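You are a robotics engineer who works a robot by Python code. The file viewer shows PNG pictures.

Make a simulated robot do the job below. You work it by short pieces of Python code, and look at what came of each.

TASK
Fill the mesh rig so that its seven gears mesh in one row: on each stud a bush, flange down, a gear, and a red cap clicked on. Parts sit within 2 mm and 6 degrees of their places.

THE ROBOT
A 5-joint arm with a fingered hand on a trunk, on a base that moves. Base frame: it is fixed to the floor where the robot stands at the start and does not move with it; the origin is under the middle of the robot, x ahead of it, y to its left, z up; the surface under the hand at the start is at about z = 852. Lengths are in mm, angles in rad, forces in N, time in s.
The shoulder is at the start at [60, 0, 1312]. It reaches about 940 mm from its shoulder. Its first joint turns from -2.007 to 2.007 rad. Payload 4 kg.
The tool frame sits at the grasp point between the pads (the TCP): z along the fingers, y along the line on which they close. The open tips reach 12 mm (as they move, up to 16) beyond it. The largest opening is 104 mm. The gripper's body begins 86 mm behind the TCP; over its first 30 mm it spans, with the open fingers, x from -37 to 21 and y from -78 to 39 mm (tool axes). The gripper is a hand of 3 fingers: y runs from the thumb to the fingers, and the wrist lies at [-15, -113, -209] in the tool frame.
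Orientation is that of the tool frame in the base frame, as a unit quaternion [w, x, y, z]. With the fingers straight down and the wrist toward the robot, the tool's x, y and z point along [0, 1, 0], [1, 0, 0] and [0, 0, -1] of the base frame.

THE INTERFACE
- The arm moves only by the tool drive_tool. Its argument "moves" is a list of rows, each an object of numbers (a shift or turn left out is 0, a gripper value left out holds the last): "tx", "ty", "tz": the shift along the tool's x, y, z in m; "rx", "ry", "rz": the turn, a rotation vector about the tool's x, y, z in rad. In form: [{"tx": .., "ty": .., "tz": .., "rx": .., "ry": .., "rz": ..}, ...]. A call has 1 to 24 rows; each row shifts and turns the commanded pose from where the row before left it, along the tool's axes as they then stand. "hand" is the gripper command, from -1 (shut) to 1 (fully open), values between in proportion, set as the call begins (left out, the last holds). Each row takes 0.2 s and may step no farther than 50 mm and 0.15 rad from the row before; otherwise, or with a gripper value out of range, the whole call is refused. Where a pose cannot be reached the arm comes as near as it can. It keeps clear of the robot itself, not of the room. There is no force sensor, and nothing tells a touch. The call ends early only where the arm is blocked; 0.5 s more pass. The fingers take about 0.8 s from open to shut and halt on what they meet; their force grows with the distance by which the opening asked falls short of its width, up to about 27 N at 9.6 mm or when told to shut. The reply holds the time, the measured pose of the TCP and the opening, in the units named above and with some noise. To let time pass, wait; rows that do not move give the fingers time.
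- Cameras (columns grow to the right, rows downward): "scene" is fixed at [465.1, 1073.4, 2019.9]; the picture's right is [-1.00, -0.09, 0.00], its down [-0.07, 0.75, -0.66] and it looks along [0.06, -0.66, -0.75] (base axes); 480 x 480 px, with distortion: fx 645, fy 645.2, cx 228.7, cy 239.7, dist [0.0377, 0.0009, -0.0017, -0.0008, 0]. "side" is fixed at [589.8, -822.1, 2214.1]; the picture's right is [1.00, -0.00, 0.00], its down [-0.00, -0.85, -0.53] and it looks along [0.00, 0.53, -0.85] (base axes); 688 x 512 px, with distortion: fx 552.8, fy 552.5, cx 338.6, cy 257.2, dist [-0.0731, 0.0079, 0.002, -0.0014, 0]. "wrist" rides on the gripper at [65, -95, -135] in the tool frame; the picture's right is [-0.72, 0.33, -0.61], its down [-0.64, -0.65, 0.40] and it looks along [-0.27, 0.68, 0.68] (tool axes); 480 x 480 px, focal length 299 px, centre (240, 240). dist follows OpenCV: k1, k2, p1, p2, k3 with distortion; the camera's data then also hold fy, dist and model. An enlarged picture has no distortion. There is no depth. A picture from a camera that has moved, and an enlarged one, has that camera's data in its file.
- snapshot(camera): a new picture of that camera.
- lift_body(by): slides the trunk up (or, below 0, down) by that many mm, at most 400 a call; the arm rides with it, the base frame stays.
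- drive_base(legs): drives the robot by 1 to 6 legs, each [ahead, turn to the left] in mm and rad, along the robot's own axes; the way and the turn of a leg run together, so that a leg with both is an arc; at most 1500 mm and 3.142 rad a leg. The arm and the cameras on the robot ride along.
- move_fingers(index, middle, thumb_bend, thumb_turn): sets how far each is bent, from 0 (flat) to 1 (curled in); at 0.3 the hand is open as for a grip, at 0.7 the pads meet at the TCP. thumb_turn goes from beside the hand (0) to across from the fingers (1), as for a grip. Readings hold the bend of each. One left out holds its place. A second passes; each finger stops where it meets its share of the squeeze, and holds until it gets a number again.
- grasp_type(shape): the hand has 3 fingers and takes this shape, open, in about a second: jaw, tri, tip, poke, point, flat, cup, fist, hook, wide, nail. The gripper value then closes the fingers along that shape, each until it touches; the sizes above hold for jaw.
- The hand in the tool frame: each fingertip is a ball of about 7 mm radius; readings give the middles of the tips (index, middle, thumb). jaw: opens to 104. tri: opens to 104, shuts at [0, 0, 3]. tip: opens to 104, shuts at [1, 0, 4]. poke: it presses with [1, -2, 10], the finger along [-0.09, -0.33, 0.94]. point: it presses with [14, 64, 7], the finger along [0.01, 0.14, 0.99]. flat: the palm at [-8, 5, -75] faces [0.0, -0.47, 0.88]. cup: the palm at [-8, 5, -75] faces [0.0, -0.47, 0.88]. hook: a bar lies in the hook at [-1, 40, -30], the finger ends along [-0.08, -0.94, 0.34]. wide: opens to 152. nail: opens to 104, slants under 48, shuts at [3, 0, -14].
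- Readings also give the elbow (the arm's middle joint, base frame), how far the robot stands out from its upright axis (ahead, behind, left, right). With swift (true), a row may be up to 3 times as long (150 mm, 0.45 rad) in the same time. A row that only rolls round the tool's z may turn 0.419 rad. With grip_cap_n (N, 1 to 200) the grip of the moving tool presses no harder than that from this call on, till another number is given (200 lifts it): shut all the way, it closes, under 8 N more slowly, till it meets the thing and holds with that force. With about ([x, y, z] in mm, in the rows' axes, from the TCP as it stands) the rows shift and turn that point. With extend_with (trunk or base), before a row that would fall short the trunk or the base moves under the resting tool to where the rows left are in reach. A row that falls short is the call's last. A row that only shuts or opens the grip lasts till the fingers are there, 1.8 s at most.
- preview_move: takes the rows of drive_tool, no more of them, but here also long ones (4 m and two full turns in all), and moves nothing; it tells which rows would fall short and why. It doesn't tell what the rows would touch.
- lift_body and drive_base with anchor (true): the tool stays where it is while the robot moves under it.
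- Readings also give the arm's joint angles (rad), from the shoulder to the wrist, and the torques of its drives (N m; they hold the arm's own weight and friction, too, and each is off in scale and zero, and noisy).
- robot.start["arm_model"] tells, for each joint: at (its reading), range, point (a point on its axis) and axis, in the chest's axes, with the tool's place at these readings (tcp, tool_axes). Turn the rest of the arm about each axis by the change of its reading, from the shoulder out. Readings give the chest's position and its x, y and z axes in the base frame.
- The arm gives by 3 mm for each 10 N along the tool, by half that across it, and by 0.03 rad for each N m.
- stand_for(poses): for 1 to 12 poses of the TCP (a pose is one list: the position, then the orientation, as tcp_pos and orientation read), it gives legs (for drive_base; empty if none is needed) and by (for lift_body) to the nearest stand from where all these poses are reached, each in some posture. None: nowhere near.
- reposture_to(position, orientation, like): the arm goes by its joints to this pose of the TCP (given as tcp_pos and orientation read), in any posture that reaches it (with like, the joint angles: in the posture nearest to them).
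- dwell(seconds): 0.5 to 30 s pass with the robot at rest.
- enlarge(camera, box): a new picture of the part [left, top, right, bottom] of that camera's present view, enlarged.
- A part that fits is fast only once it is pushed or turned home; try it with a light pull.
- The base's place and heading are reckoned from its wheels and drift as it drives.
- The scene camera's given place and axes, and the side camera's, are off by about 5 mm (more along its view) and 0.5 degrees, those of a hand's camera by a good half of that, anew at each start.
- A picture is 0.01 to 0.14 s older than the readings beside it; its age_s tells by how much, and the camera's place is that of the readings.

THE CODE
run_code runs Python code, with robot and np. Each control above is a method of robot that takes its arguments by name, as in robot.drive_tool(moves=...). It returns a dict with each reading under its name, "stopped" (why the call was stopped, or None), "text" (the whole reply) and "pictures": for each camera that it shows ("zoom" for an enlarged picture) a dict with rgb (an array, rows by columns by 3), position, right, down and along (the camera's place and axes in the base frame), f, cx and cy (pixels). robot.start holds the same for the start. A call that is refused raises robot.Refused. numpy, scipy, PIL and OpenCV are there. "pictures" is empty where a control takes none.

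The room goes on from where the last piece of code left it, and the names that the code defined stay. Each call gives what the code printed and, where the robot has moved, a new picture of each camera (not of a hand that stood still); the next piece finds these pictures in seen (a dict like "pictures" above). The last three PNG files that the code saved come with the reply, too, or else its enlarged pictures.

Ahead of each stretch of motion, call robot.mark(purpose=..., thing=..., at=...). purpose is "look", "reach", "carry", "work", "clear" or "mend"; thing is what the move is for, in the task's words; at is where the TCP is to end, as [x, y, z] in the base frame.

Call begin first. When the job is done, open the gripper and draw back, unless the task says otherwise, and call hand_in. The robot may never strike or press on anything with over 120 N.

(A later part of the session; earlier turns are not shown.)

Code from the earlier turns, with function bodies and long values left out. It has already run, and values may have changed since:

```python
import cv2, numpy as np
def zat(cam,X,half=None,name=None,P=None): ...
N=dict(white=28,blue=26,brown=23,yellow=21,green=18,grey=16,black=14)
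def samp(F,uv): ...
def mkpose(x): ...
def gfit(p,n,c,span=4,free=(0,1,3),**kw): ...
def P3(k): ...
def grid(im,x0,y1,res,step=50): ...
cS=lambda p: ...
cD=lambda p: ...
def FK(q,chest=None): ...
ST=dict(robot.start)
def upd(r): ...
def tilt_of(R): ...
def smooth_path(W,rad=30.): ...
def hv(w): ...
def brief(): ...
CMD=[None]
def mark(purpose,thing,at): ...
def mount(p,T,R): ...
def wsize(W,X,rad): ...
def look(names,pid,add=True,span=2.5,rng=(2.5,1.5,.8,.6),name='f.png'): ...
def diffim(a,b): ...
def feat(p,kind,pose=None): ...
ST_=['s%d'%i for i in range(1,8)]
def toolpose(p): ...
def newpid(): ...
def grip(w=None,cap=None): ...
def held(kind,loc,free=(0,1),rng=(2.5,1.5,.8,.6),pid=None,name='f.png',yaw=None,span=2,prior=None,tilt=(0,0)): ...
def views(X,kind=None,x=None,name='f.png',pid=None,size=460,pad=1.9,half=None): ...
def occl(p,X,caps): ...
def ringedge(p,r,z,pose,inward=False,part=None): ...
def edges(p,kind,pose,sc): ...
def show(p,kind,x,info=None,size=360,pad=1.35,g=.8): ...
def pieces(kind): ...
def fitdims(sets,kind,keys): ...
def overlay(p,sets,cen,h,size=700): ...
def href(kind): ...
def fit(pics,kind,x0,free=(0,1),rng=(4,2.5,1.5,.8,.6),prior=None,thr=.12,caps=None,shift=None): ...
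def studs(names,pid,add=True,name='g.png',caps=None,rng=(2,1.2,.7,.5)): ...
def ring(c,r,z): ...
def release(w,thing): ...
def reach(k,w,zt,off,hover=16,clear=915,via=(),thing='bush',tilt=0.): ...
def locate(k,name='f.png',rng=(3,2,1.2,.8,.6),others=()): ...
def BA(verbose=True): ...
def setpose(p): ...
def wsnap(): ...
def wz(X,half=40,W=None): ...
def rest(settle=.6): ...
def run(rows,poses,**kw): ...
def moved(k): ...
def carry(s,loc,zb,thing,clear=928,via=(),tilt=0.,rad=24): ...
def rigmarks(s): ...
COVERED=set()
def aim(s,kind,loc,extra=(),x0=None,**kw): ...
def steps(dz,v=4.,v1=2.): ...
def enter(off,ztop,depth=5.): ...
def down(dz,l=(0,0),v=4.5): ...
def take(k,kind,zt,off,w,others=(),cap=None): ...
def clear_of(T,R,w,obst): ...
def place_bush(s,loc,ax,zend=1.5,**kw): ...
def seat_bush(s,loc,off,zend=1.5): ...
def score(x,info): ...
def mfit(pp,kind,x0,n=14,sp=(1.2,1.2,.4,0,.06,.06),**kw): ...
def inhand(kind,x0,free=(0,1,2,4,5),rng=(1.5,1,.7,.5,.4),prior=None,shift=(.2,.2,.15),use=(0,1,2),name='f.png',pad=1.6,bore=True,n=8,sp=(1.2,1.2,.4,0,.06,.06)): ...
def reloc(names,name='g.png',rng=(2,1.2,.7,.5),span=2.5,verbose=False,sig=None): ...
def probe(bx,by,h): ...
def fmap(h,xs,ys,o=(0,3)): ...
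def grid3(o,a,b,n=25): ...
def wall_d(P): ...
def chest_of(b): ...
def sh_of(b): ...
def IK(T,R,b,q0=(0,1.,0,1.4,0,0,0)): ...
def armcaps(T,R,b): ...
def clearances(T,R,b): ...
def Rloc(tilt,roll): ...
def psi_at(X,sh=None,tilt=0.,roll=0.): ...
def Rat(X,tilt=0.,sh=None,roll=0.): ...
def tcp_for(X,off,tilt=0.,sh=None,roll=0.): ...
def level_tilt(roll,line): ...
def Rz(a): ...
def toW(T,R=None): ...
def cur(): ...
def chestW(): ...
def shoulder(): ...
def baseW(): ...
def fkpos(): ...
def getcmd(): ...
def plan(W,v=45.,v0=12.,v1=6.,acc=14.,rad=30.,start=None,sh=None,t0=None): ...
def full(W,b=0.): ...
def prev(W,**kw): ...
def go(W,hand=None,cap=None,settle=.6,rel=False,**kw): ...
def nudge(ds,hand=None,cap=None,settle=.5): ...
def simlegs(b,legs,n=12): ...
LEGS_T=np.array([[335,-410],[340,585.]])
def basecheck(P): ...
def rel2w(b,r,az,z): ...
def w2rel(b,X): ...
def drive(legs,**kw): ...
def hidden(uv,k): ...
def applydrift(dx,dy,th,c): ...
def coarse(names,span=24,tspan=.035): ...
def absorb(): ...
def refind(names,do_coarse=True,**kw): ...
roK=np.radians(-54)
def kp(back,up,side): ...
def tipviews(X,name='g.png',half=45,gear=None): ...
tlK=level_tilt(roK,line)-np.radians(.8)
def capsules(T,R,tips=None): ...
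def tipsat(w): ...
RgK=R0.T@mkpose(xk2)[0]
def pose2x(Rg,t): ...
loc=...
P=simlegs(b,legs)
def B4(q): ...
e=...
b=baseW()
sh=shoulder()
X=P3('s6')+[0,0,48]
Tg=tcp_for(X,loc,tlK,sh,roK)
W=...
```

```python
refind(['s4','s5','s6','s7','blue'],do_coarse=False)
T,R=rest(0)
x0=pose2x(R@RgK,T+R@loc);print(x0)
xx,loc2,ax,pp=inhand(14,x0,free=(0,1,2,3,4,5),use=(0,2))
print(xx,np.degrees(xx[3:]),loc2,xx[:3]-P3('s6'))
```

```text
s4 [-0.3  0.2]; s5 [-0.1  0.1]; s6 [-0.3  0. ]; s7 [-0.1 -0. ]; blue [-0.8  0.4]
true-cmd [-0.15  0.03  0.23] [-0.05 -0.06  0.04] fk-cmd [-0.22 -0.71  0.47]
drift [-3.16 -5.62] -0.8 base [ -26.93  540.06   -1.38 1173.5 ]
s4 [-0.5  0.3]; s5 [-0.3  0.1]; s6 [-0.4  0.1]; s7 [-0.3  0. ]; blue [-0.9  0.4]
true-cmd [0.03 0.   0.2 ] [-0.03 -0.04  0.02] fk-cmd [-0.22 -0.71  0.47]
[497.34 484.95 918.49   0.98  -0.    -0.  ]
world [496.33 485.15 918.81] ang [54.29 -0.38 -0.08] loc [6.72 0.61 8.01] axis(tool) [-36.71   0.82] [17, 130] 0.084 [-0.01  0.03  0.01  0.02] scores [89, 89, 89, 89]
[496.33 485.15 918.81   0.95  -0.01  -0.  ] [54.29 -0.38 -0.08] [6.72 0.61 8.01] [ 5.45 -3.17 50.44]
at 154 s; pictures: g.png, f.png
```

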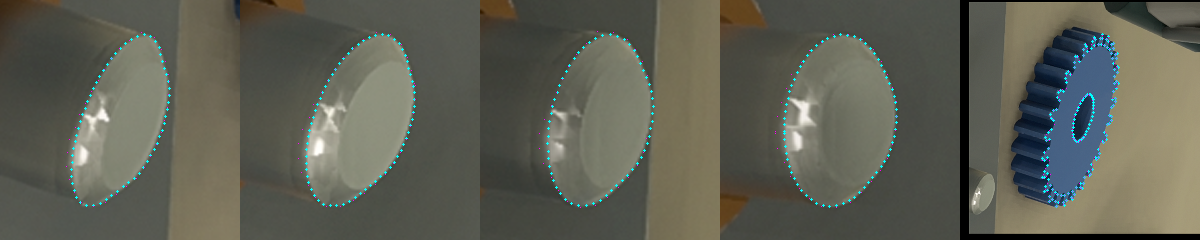

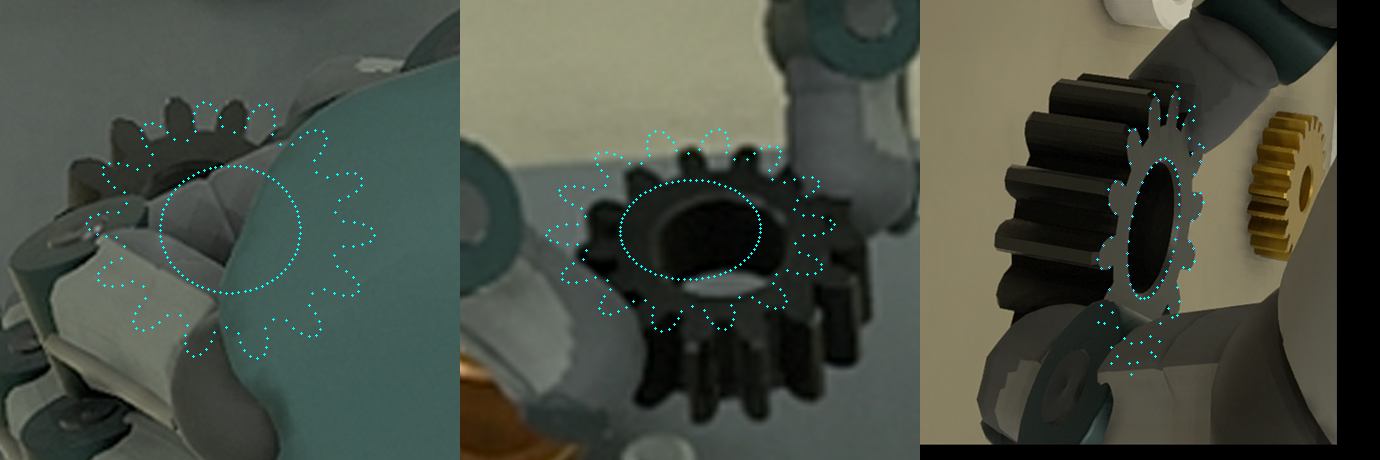

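```python
x0=xx+np.r_[3.3,-2.3,-.8,0,0,0]
xx,loc2,ax,pp=inhand(14,x0,free=(0,1,2,3,4,5),use=(0,1,2),sp=(1.2,1.2,.6,.05,.03,.03))
print(xx,np.degrees(xx[3:]),loc2,xx[:3]-P3('s6'))
tipviews(T,gear=None)
```

```text
world [499.62 484.2  917.47] ang [53.87 -0.62 -0.22] loc [ 5.36  2.36 10.93] axis(tool) [-36.5    0.88] [19, 194, 130] 0.216 [ 0.07  0.05 -0.01  0.24  0.13 -0.06] scores [103, 103, 103, 102]
[499.62 484.2  917.47   0.94  -0.01  -0.  ] [53.87 -0.62 -0.22] [ 5.36  2.36 10.93] [ 8.73 -4.12 49.1 ]
at 154 s; pictures: f.png, g.png
```

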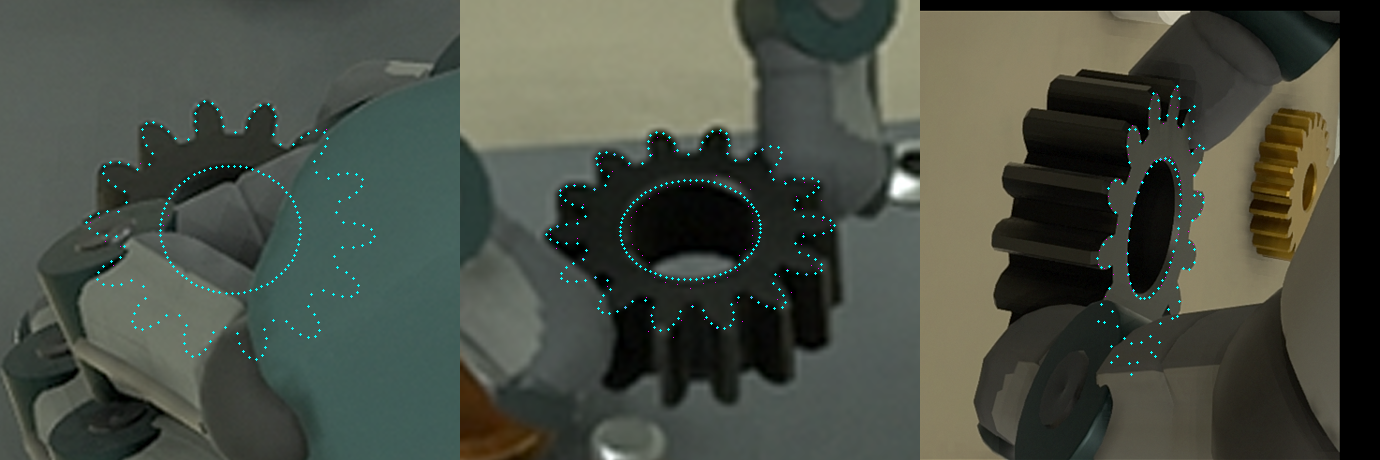

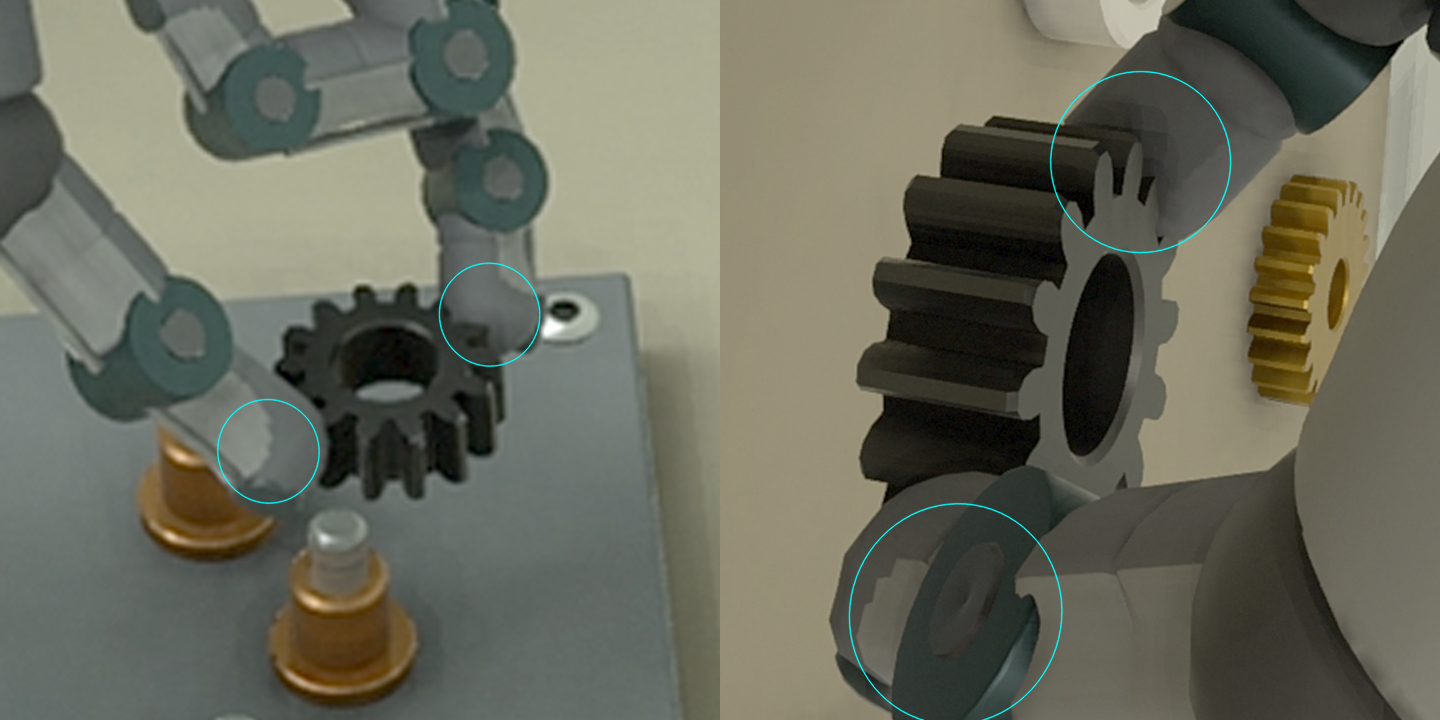

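```python
loc=loc2.copy();T,R=rest(0);RgK=R.T@mkpose(xx)[0] if np.shape(mkpose(xx)[0])==(3,3) else R.T@mkpose(xx)[1]
off=xx[:3]-P3('s6')
mark('carry','black gear',T-off+[0,0,4])
d=np.r_[-off[:2],0]
nudge([.25*d+[0,0,-3],.4*d+[0,0,-5.5],.28*d+[0,0,-6],.07*d+[0,0,-5.5],[0,0,-4.6],[0,0,-3.5]])
def gaim(s,n,extra=(),use=(0,1,2),free=(0,1,2,3,4,5),lm=None,**kw):
    global loc,RgK,xx
    reloc(lm if lm is not None else [k for k in ST_ if k not in COVERED and k!=s]+list(extra))
    T,R=rest(0);x0=pose2x(R@RgK,T+R@loc)
    xx,l2,ax,pp=inhand(n,x0,free=free,use=use,sp=(1.,1.,.5,.03,.02,.02),**kw)
    off=xx[:3]-P3(s);print('OFF',off,'yaw/tilt',np.degrees(xx[3:]),'pred',x0[:3]-P3(s),np.degrees(x0[3:]))
    return xx,l2,off,pp
xx,loc2,off,pp=gaim('s6',14,['blue'])
```

```text
6 rows; cmd [487.02 488.8  900.96] fk-cmd [ 0.18 -0.02  0.59] w 28.0 torq [-0.35, -15.88, -2.42, -0.92] t 155.9
s4 [-1.1 -0.8]; s5 [-0.9 -0.8]; s7 [-1.1 -1. ] BAD; blue [-1.4 -0.9]
true-cmd [0.53 0.91 0.13] [-0.08 -0.02 -0.06] fk-cmd [ 0.18 -0.02  0.59]
world [491.44 489.48 889.3 ] ang [54.6   0.14 -0.35] loc [ 5.45  2.54 10.86] axis(tool) [-36.84   0.27] [5, 189, 117] 0.207 [ 0.02 -0.01 -0.    0.06  0.03 -0.02] scores [100, 100, 99, 99]
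OFF [ 0.57  1.26 20.87] yaw/tilt [54.6   0.14 -0.35] pred [ 0.52  1.04 20.86] [54.46 -0.61 -0.21]
at 156 s; pictures: scene, wrist, side, g.png, f.png
```

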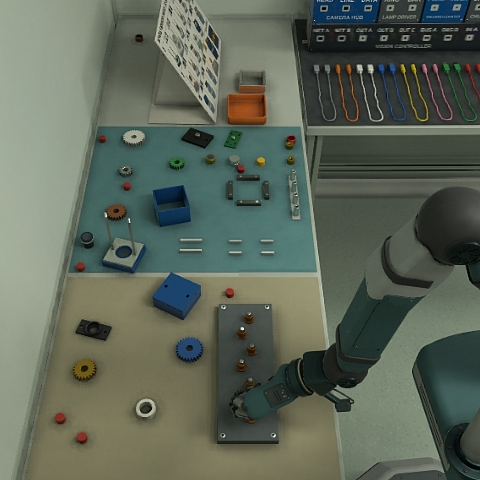

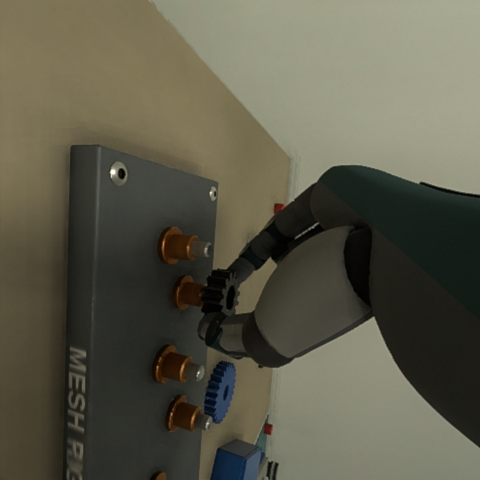

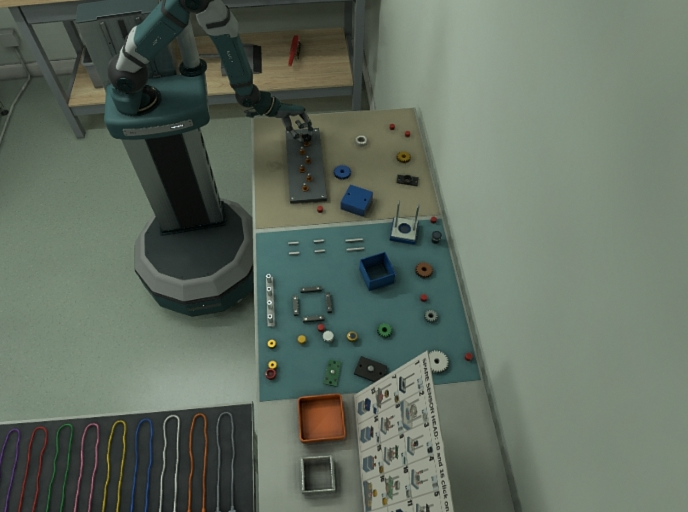

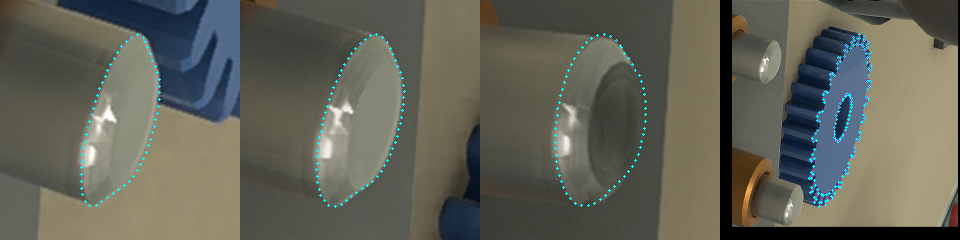

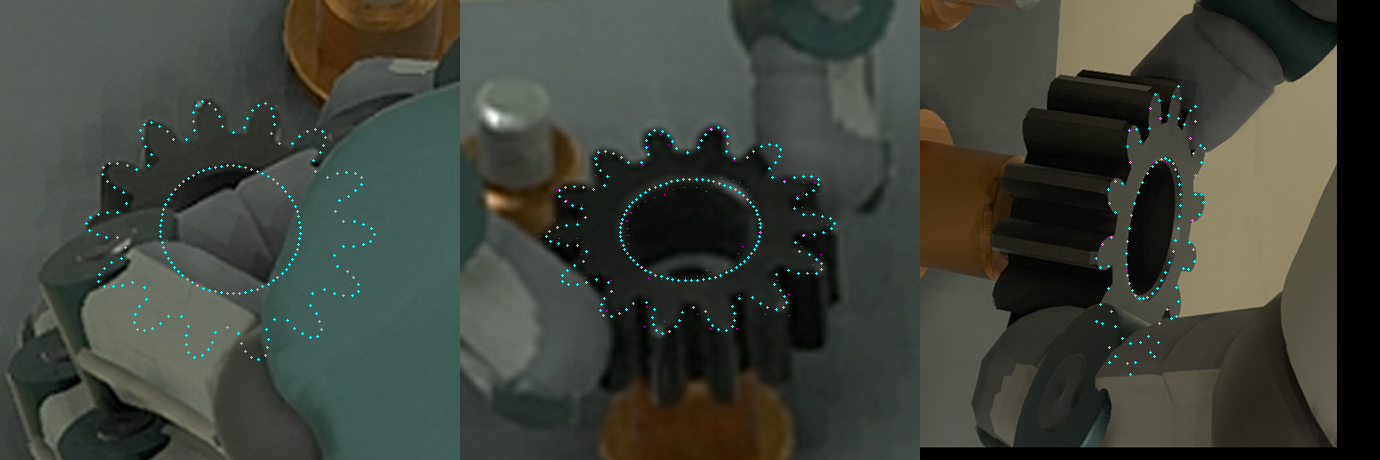

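```python
loc=loc2.copy()
enter(off,17.,5.)
xx,loc2,off,pp=gaim('s6',14,['blue'],use=(1,2))
```

```text
6 rows; cmd [486.45 487.54 892.09] fk-cmd [0.12 0.63 0.26] w 28.0 torq [-0.49, -15.25, -1.87, -1.06] t 157.3
s4 [ 0.1 -1.2]; s5 [ 0.3 -1.2]; blue [-0.2 -1.3]
true-cmd [ 0.05  0.88 -0.09] [-0.09 -0.02 -0.07] fk-cmd [0.12 0.63 0.26]
world [490.45 488.23 880.23] ang [54.49  0.33 -0.34] loc [ 5.43  2.62 10.86] axis(tool) [-36.96   0.14] [191, 114] 0.199 [-0.05  0.12  0.06 -0.04] scores [108, 108, 108, 108]
OFF [-0.4   0.07 11.65] yaw/tilt [54.49  0.33 -0.34] pred [-0.47  0.02 11.64] [54.32 -0.61 -0.2 ]
at 157 s; pictures: scene, wrist, side, g.png, f.png
```

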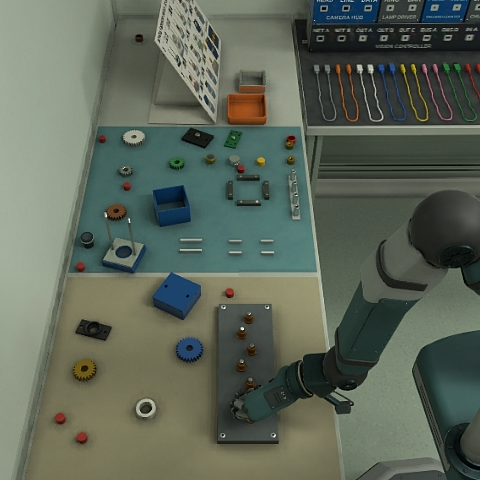

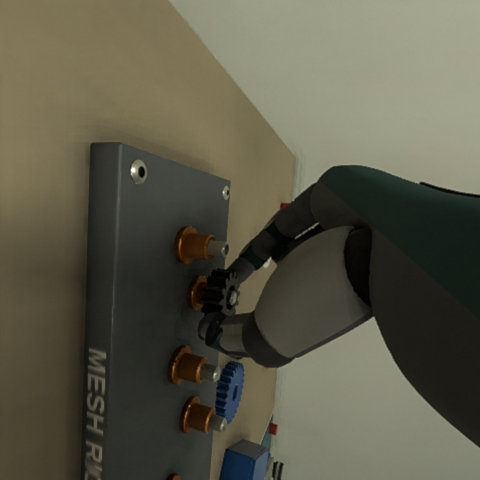

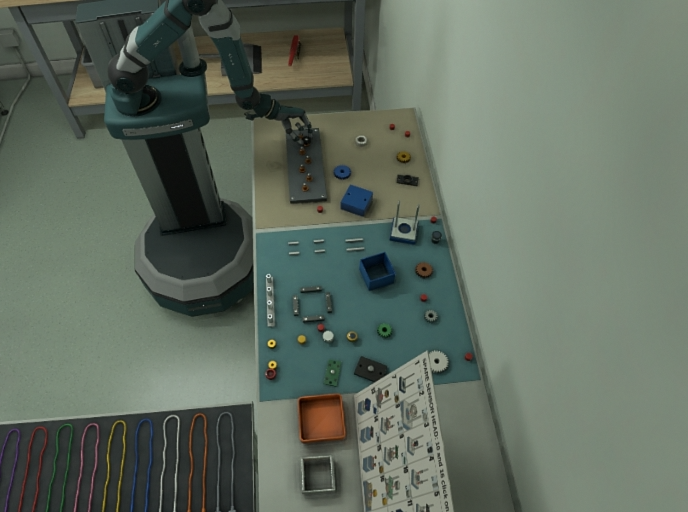

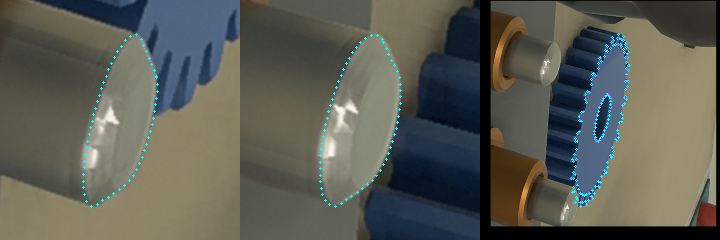

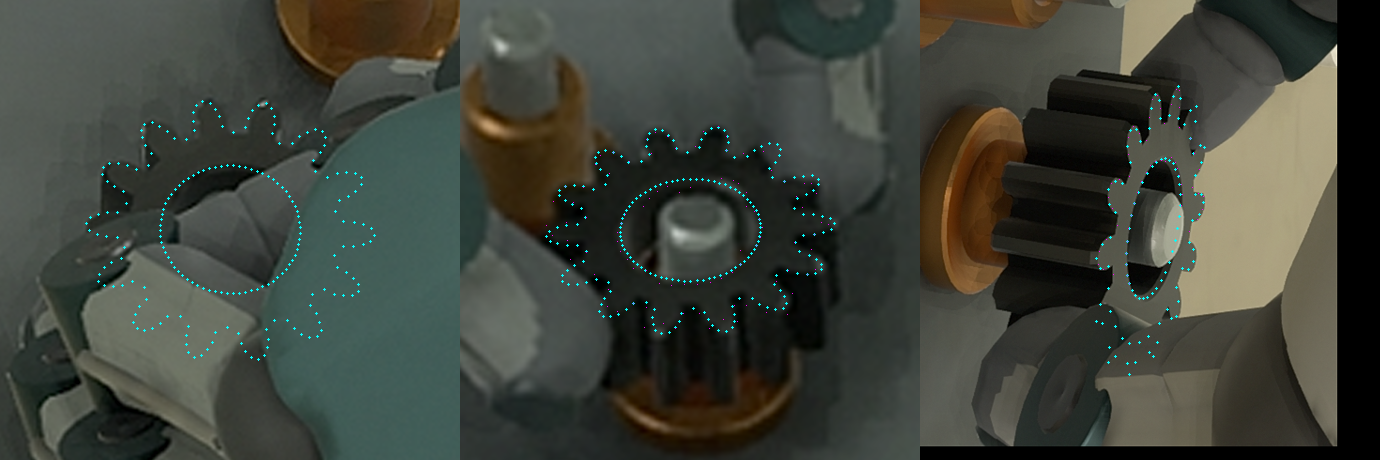

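```python
down(-7.2,(.2,-.3))
release(36,'black gear')
PH={}
for k in ['yellow','white','grey','blue','green','brown']:
    X=P3(k);Xc=X+[0,0,12];h=N[k]+8
    ps=[cS(zat('scene',Xc,max(20,h*.55))),cD(zat('side',Xc,max(20,h*.45)))]
    o=[]
    for p in ps:
        try:
            res=gfit(p,N[k],X,2.)
            o.append(res)
        except Exception as e: print(k,'err',e)
    print(k,[type(r_) for r_ in o],[np.round(r_[0],2) for r_ in o])
    PH[k]=(ps,o)
```

```text
2 rows; cmd [486.65 487.24 884.89] fk-cmd [0.04 0.96 0.87] w 28.0 torq [-0.91, -15.3, -0.65, -0.9] t 158.0
grip w 35.7 [0.56, 0.95, 0.56, 1.0] [[-0.2, 25.0, 4.5], [-8.4, -3.9, -49.9], [0.3, -25.5, 3.6]] t 159.1 None
yellow [<class 'tuple'>, <class 'tuple'>] [array([813.1 , 438.35, 852.04,   0.11,   0.  ,   0.  ]), array([813.07, 438.75, 852.04,   0.11,   0.  ,   0.  ])]
white [<class 'tuple'>, <class 'tuple'>] [array([ 850.96, -280.35,  852.35,   -0.1 ,    0.  ,    0.  ]), array([ 850.97, -280.54,  852.35,   -0.1 ,    0.  ,    0.  ])]
grey [<class 'tuple'>, <class 'tuple'>] [array([ 847.38, -148.13,  852.35,    0.18,    0.  ,    0.  ]), array([ 847.46, -148.24,  852.35,    0.18,    0.  ,    0.  ])]
blue [<class 'tuple'>, <class 'tuple'>] [array([608.72, 371.53, 852.04,   0.05,   0.  ,   0.  ]), array([608.9 , 371.7 , 852.04,   0.05,   0.  ,   0.  ])]
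green [<class 'tuple'>, <class 'tuple'>] [array([ 718.59, -190.05,  852.35,   -0.09,    0.  ,    0.  ]), array([ 718.64, -190.26,  852.35,   -0.08,    0.  ,    0.  ])]
brown [<class 'tuple'>, <class 'tuple'>] [array([841.52,   0.04, 852.35,   0.09,   0.  ,   0.  ]), array([841.52,   0.05, 852.35,   0.1 ,   0.  ,   0.  ])]
at 159 s; pictures: scene, wrist, side, 870_zoom.png, 871_zoom.png, 872_zoom.png
```

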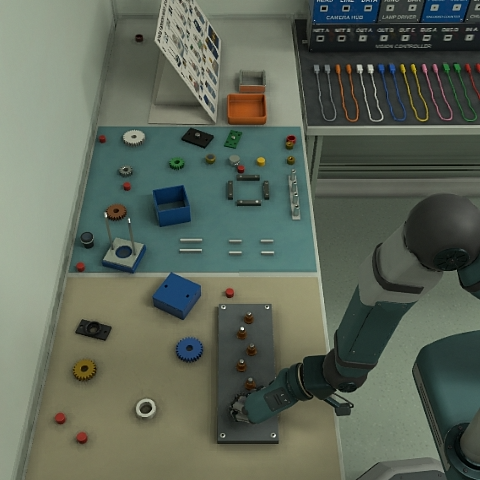

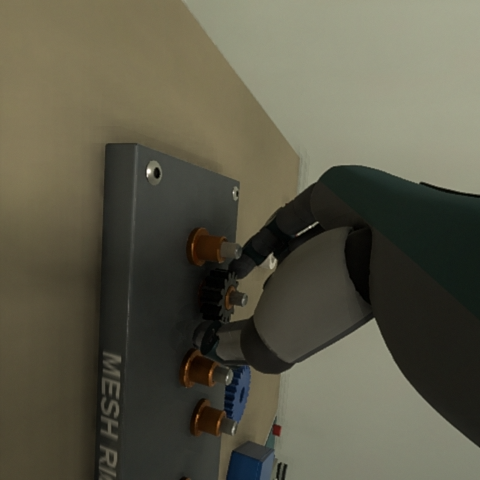

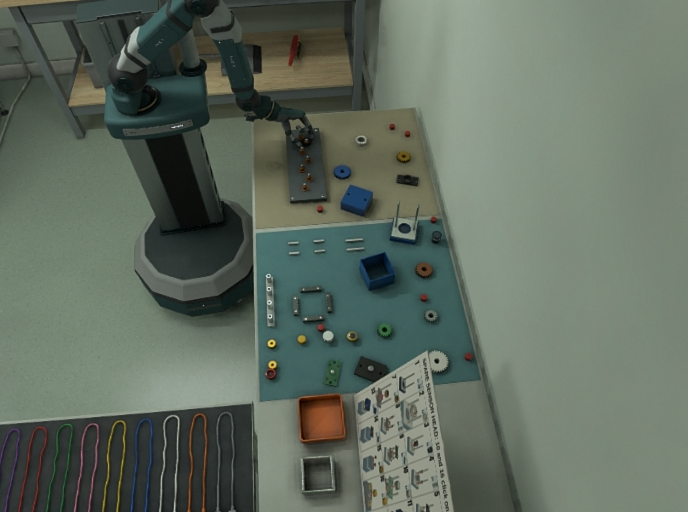

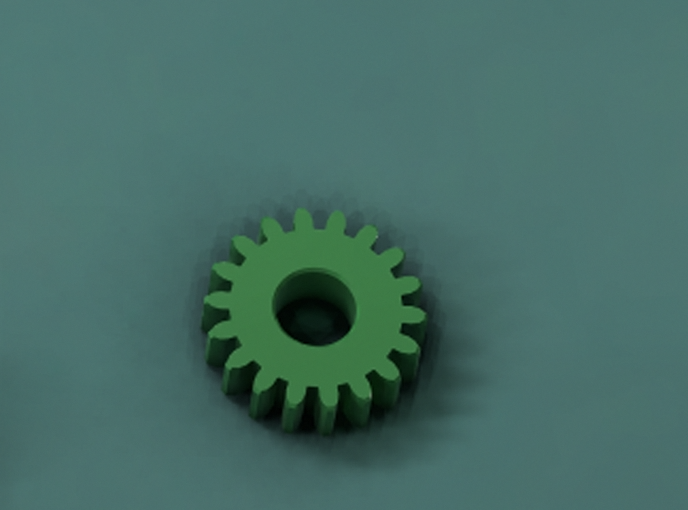

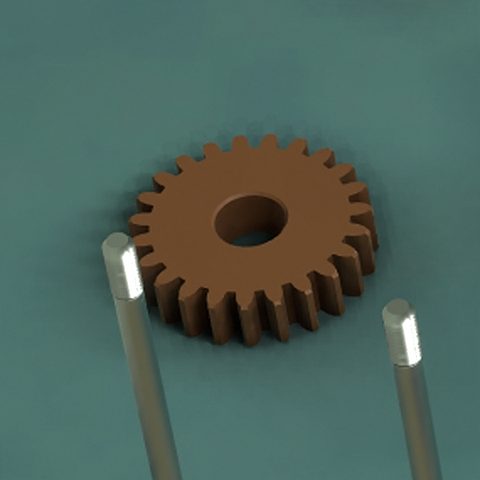

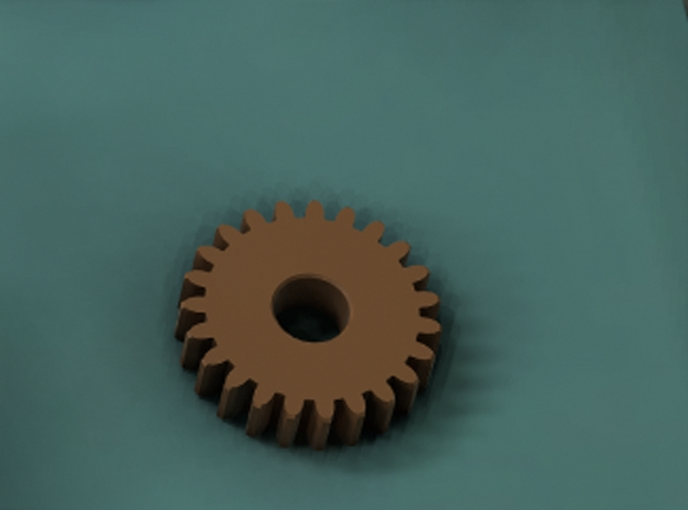

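```python
GP={k:float(np.mean([r_[0][3] for r_ in PH[k][1]])) for k in PH}
STUD=dict(brown='s1',green='s2',blue='s3',grey='s4',white='s5',black='s6',yellow='s7')
def onrig(k,x0yaw=None,use=(0,1,2),free=(0,1,2,3),name='f.png'):
    s=STUD[k];x0=np.r_[P3(s)+[0,0,4],GP[k] if x0yaw is None else x0yaw,0,0]
    x,_,_,pp=inhand(N[k],x0,free=free,use=use,sp=(.4,.4,.3,.05,0,0),name=name)
    print(k,'on',s,x[:3]-P3(s),np.degrees(x[3:]));return x
GP['black']=xx[3];COVERED.add('s6') if False else None
reloc(['s4','s5','blue'])
x=onrig('black',use=(1,2),free=(0,1,2,3,4,5));GP['black']=x[3]
def merr(k,ph,nb,c=None):
    # mm along the pitch line by which gear k (phase ph) is off mesh with neighbour nb; + means k must turn clockwise
    a=P3(STUD[nb])[:2];b=P3(STUD[k])[:2] if c is None else c[:2];th=np.arctan2(*(b-a)[::-1])
    u=(GP[nb]-th)*N[nb]/(2*np.pi)+(ph-th-np.pi)*N[k]/(2*np.pi)-.5
    return ((u+.5)%1-.5)*2*np.pi
def detent(k,psi):
    # where the index (at psi) and the thumb meet the teeth: 0 = in a gap, +-0.5 = on a tooth
    f=lambda a:(((a-GP[k])*N[k]/(2*np.pi)-.5)+.5)%1-.5
    return f(psi),f(psi+np.pi)
def fingerclear(k,psi,w,placed):
    s=P3(STUD[k]);out=99
    for sg,r in ((1,7.2),(-1,8.3)):
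        c=s[:2]+sg*(w/2+7.3)*np.array([np.cos(psi),np.sin(psi)])
        for g in STUD:
            if g==k: continue
            d=np.hypot(*(c-P3(STUD[g])[:2]))
            out=min(out,d-r-(N[g]+1.6 if g in placed else 7.5))
    return out
b=baseW();h=b[2]
for d in range(60,260,15):
    e=b+np.r_[d*np.cos(h),d*np.sin(h),0,0];sh=sh_of(e)
    p0=psi_at(P3('yellow'),sh);p1=psi_at(P3('s7'),sh)
    print(d,e[:2].round(),'r',round(np.hypot(*(P3('yellow')-sh)[:2])),'psi',np.degrees([p0,p1]).round(1),'err mm',round(merr('yellow',GP['yellow']+p1-p0,'black'),2),'det',np.round(detent('yellow',p0),2),'clr',round(fingerclear('yellow',p1,52,['black']),1))
```

```text
s4 [ 0.5 -1.2]; s5 [ 0.8 -1.3] BAD; blue [ 0.1 -1.5]
true-cmd [ 0.04  0.68 -0.13] [-0.13  0.01 -0.08] fk-cmd [-1.06  0.88  0.43]
world [490.24 487.88 872.34] ang [55.62  0.73  0.63] loc [ 6.13  2.41 11.11] axis(tool) [-37.65   0.59] [185, 137] 0.182 [ 0.05 -0.09 -0.04  0.03] scores [110, 109, 109, 109]
black on s6 [-0.61 -0.26  3.69] [55.62  0.73  0.63]
60 [-15. 481.] r 817 psi [0.  9.4] err mm -0.72 det [ 0.13 -0.37] clr 13.4
75 [-12. 467.] r 814 psi [ 1.1 11.2] err mm -0.44 det [ 0.19 -0.31] clr 14.3
90 [ -9. 452.] r 812 psi [ 2.1 13. ] err mm -0.17 det [ 0.25 -0.25] clr 15.2
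105 [ -7. 437.] r 810 psi [ 3.2 14.8] err mm 0.09 det [ 0.31 -0.19] clr 16.1
120 [ -4. 422.] r 809 psi [ 4.2 16.5] err mm 0.35 det [ 0.37 -0.13] clr 17.0
135 [ -1. 408.] r 807 psi [ 5.3 18.3] err mm 0.6 det [ 0.43 -0.07] clr 17.8
150 [  2. 393.] r 806 psi [ 6.3 20. ] err mm 0.85 det [ 0.49 -0.01] clr 18.6
165 [  5. 378.] r 805 psi [ 7.4 21.7] err mm 1.09 det [-0.44  0.06] clr 19.4
180 [  8. 364.] r 805 psi [ 8.5 23.4] err mm 1.32 det [-0.38  0.12] clr 20.2
195 [ 11. 349.] r 804 psi [ 9.5 25.1] err mm 1.55 det [-0.32  0.18] clr 21.0
210 [ 14. 334.] r 804 psi [10.6 26.7] err mm 1.76 det [-0.26  0.24] clr 21.8
225 [ 17. 319.] r 805 psi [11.7 28.4] err mm 1.96 det [-0.2  0.3] clr 22.5
240 [ 20. 305.] r 805 psi [12.7 30. ] err mm 2.15 det [-0.13  0.37] clr 23.2
255 [ 23. 290.] r 806 psi [13.8 31.5] err mm 2.34 det [-0.07  0.43] clr 23.9
at 159 s; pictures: g.png, f.png
```

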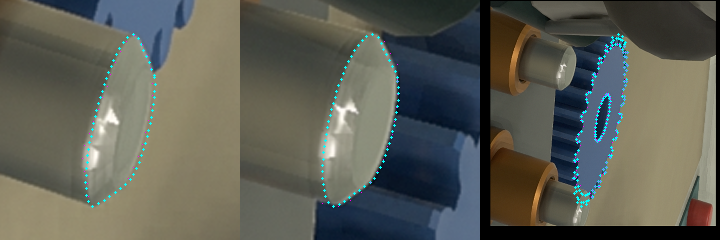

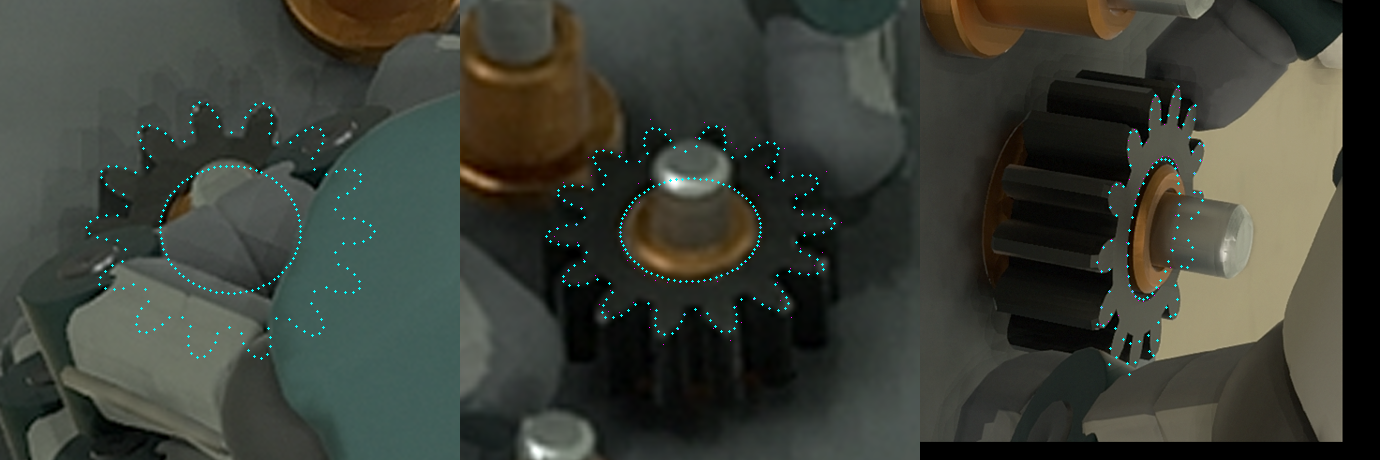

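```python
def endof(legs,b=None):
    b=baseW() if b is None else b
    P=np.array(simlegs(b,legs));return np.r_[P[-1][:3],b[3]],P
def legd(P): return min(float(np.hypot(*(P[:,:2]-l).T).min()) for l in LEGS_T)
def evalstand(k,nb,e,placed):
    sh=sh_of(e);p0=psi_at(P3(k),sh);p1=psi_at(P3(STUD[k]),sh)
    return dict(base=np.r_[e[:2],np.degrees(e[2])].round(),r=round(np.hypot(*(P3(k)-sh)[:2])),r1=round(np.hypot(*(P3(STUD[k])-sh)[:2])),psi=np.degrees([p0,p1]).round(1),err=round(merr(k,GP[k]+p1-p0,nb),2),det=np.round(detent(k,p0),2),clr=round(fingerclear(k,p1,2*N[k]+10,placed),1))
for L in (80,90,100,110):
    for tr in (.25,.35,.45):
        e,P=endof([[L,tr]]);print(L,tr,evalstand('yellow','black',e,['black']),round(legd(P)))
e,P=endof([[90,.35]])
for z in (864,905):
  for rr in (775,785,795,805):
    X=rel2w(e,rr,1.1,z);print(z,rr,IK(X,Rat(X,0,sh_of(e),0),e)[1:] if 1 else '')
```

```text
80 0.25 {'base': array([ -2., 464., -64.]), 'r': 790, 'r1': 459, 'psi': array([ 0.9, 11.5]), 'err': np.float64(-0.28), 'det': array([ 0.18, -0.32]), 'clr': np.float64(14.5)} 362
80 0.35 {'base': array([  2., 466., -59.]), 'r': 781, 'r1': 449, 'psi': array([ 0.6, 11.2]), 'err': np.float64(-0.29), 'det': array([ 0.16, -0.34]), 'clr': np.float64(14.3)} 358
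80 0.45 {'base': array([  5., 468., -53.]), 'r': 772, 'r1': 440, 'psi': array([ 0.2, 10.7]), 'err': np.float64(-0.31), 'det': array([ 0.14, -0.36]), 'clr': np.float64(14.1)} 355
90 0.25 {'base': array([  1., 455., -64.]), 'r': 787, 'r1': 458, 'psi': array([ 1.6, 12.7]), 'err': np.float64(-0.08), 'det': array([ 0.22, -0.28]), 'clr': np.float64(15.1)} 363
90 0.35 {'base': array([  5., 457., -59.]), 'r': 777, 'r1': 448, 'psi': array([ 1.3, 12.4]), 'err': np.float64(-0.08), 'det': array([ 0.2, -0.3]), 'clr': np.float64(15.0)} 358
90 0.45 {'base': array([  9., 459., -53.]), 'r': 768, 'r1': 438, 'psi': array([ 0.9, 12. ]), 'err': np.float64(-0.09), 'det': array([ 0.18, -0.32]), 'clr': np.float64(14.7)} 354
100 0.25 {'base': array([  4., 445., -64.]), 'r': 784, 'r1': 458, 'psi': array([ 2.3, 14. ]), 'err': np.float64(0.12), 'det': array([ 0.26, -0.24]), 'clr': np.float64(15.7)} 363
100 0.35 {'base': array([  9., 447., -59.]), 'r': 774, 'r1': 447, 'psi': array([ 2. , 13.7]), 'err': np.float64(0.13), 'det': array([ 0.24, -0.26]), 'clr': np.float64(15.6)} 358
100 0.45 {'base': array([ 14., 450., -53.]), 'r': 764, 'r1': 436, 'psi': array([ 1.6, 13.3]), 'err': np.float64(0.12), 'det': array([ 0.22, -0.28]), 'clr': np.float64(15.4)} 353
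110 0.25 {'base': array([  8., 436., -64.]), 'r': 782, 'r1': 457, 'psi': array([ 3. , 15.2]), 'err': np.float64(0.32), 'det': array([ 0.3, -0.2]), 'clr': np.float64(16.3)} 364
110 0.35 {'base': array([ 13., 438., -59.]), 'r': 771, 'r1': 446, 'psi': array([ 2.7, 15. ]), 'err': np.float64(0.34), 'det': array([ 0.28, -0.22]), 'clr': np.float64(16.2)} 359
110 0.45 {'base': array([ 18., 441., -53.]), 'r': 761, 'r1': 435, 'psi': array([ 2.3, 14.6]), 'err': np.float64(0.34), 'det': array([ 0.26, -0.24]), 'clr': np.float64(16.0)} 353
864 775 ([array([  36.46,  405.43, 1073.6 ]), array([  36.46,  405.44, 1173.6 ]), array([ 373.77,  423.98, 1223.28]), array([ 696.82,  441.83, 1073.23]), array([ 738.85,  444.13, 1017.33])], np.float64(0.001848185329300822))
864 785 ([array([  36.46,  405.43, 1073.6 ]), array([  36.46,  405.44, 1173.6 ]), array([ 375.94,  424.19, 1205.1 ]), array([ 706.8 ,  442.55, 1073.23]), array([ 748.83,  444.86, 1017.33])], np.float64(0.001982120573771805))
864 795 ([array([  36.46,  405.43, 1073.6 ]), array([  36.46,  405.44, 1173.6 ]), array([ 377.31,  424.35, 1180.93]), array([ 716.78,  443.27, 1073.23]), array([ 758.81,  445.58, 1017.33])], np.float64(0.0021128817858700657))
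864 805 ([array([  36.46,  405.43, 1073.6 ]), array([  36.46,  405.44, 1173.6 ]), array([ 373.84,  424.23, 1124.45]), array([ 726.21,  443.95, 1073.12]), array([ 768.31,  446.28, 1017.27])], np.float64(0.25971432077185547))
905 775 ([array([  36.46,  405.43, 1073.6 ]), array([  36.46,  405.44, 1173.6 ]), array([ 368.32,  423.68, 1251.89]), array([ 696.82,  441.84, 1114.23]), array([ 738.85,  444.13, 1058.33])], np.float64(0.002048058192823344))
905 785 ([array([  36.46,  405.43, 1073.6 ]), array([  36.46,  405.44, 1173.6 ]), array([ 371.81,  423.96, 1235.17]), array([ 706.8 ,  442.55, 1114.23]), array([ 748.83,  444.86, 1058.33])], np.float64(0.0021797589308225076))
905 795 ([array([  36.46,  405.43, 1073.6 ]), array([  36.46,  405.44, 1173.6 ]), array([ 374.97,  424.22, 1214.22]), array([ 716.78,  443.27, 1114.23]), array([ 758.81,  445.58, 1058.33])], np.float64(0.002308333274111276))
905 805 ([array([  36.46,  405.43, 1073.6 ]), array([  36.46,  405.44, 1173.6 ]), array([ 377.27,  424.42, 1182.57]), array([ 726.75,  443.99, 1114.23]), array([ 768.78,  446.31, 1058.33])], np.float64(0.002433888864867381))
at 159 s; pictures: none, as the robot has not moved
```

```python
T,R=rest(0)
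mark('clear','black gear',T+[0,0,48])
go([T+[0,0,48]],v0=8,v1=12,settle=0.)
mark('reach','yellow gear',P3('yellow')+[0,0,12.5])
drive([[94,.33]])
print(evalstand('yellow','black',baseW(),['black']))
T=CMD[0][0];H=P3('yellow')+[0,0,12.5+24]
W=[np.r_[T[:2]+.62*(H-T)[:2],928,.25*tlK,.25*roK],np.r_[H+[-8,0,18],0,0],np.r_[H,0,0]]
prev(W)
```

```text
3 rows; cmd [486.69 487.93 932.76] read-cmd [ 0.5   0.14 -1.06] fk-cmd [ 0.33  0.29 -1.07] w 36.2 t 160.2
stopped None t 161.8 base [   5.53  451.4    -1.05 1173.2 ] wanted [  6.17 452.6   -1.05] odo [2.6, 459.1, -1.036] cmd [509.53 568.44 930.87] cmd-rode [ 0.91  1.56 -1.57] fk-cmd [-1.17 -1.37 -0.51]
{'base': array([  6., 451., -60.]), 'r': 779, 'r1': 451, 'psi': array([ 1.7, 13.2]), 'err': np.float64(0.02), 'det': array([ 0.22, -0.28]), 'clr': np.float64(15.3)}
13 rows: every row is in reach
at 162 s; pictures: scene, wrist, side
```

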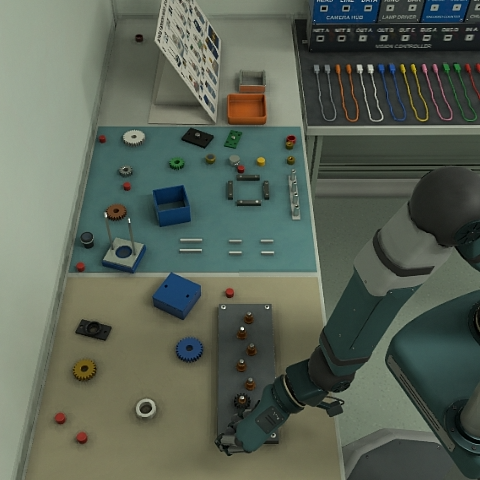

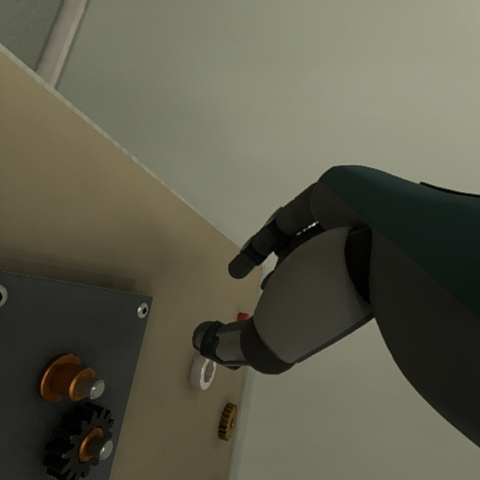

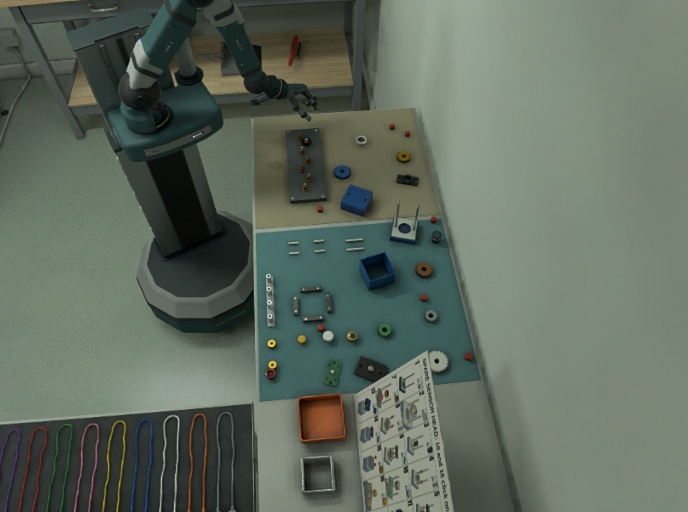

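```python
go(W,hand=60)
refind(['yellow','c6','c7'])
T,R=rest(0);print(T,ST['fingertips'],ST['width'])
x=onrig('black',use=(0,1));GP['black']=x[3]
tipviews(P3('yellow')+[0,0,18],half=50)
```

```text
13 rows; cmd [813.07 438.32 888.62] read-cmd [ 1.76 -0.64 -0.92] fk-cmd [ 0.7  -0.08 -2.05] w 58.8 t 164.8
coarse [ 0.87 -2.    5.   -0.01] 2
yellow [-2.5  0.1]; c6 [-0.2  0.4]
true-cmd [ 2.6  -0.07 -0.51] [ 0.02 -0.5  -0.76] fk-cmd [ 0.7  -0.09 -2.05]
drift [-3.35  0.77] -0.9 base [   5.97  457.98   -1.05 1173.2 ]
yellow [0.3 0. ]; c6 [1.1 0.6]
true-cmd [ 0.01 -0.23 -0.61] [ 0.07 -0.1  -0.11] fk-cmd [ 0.7  -0.08 -2.05]
[813.68 443.02 888.01] [[-0.4, 36.9, 4.4], [-9.0, -4.0, -47.0], [-0.2, -37.4, 3.2]] 58.8
world [490.11 488.2  872.02] ang [55.4  0.   0. ] loc [  55.05 -322.03   16.27] axis(tool) [-0.1  -0.07] [200, 191] 0.178 [0.09 0.   0.08 0.  ] scores [147, 147, 147, 147]
numpy/_core/fromnumeric.py:3860: RuntimeWarning: Mean of empty slice.
  return _methods._mean(a, axis=axis, dtype=dtype,
numpy/_core/_methods.py:136: RuntimeWarning: invalid value encountered in divide
  ret = um.true_divide(
black on s6 [-0.75  0.05  3.33] [55.4  0.   0. ]
at 165 s; pictures: scene, wrist, side, f.png, g.png
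```

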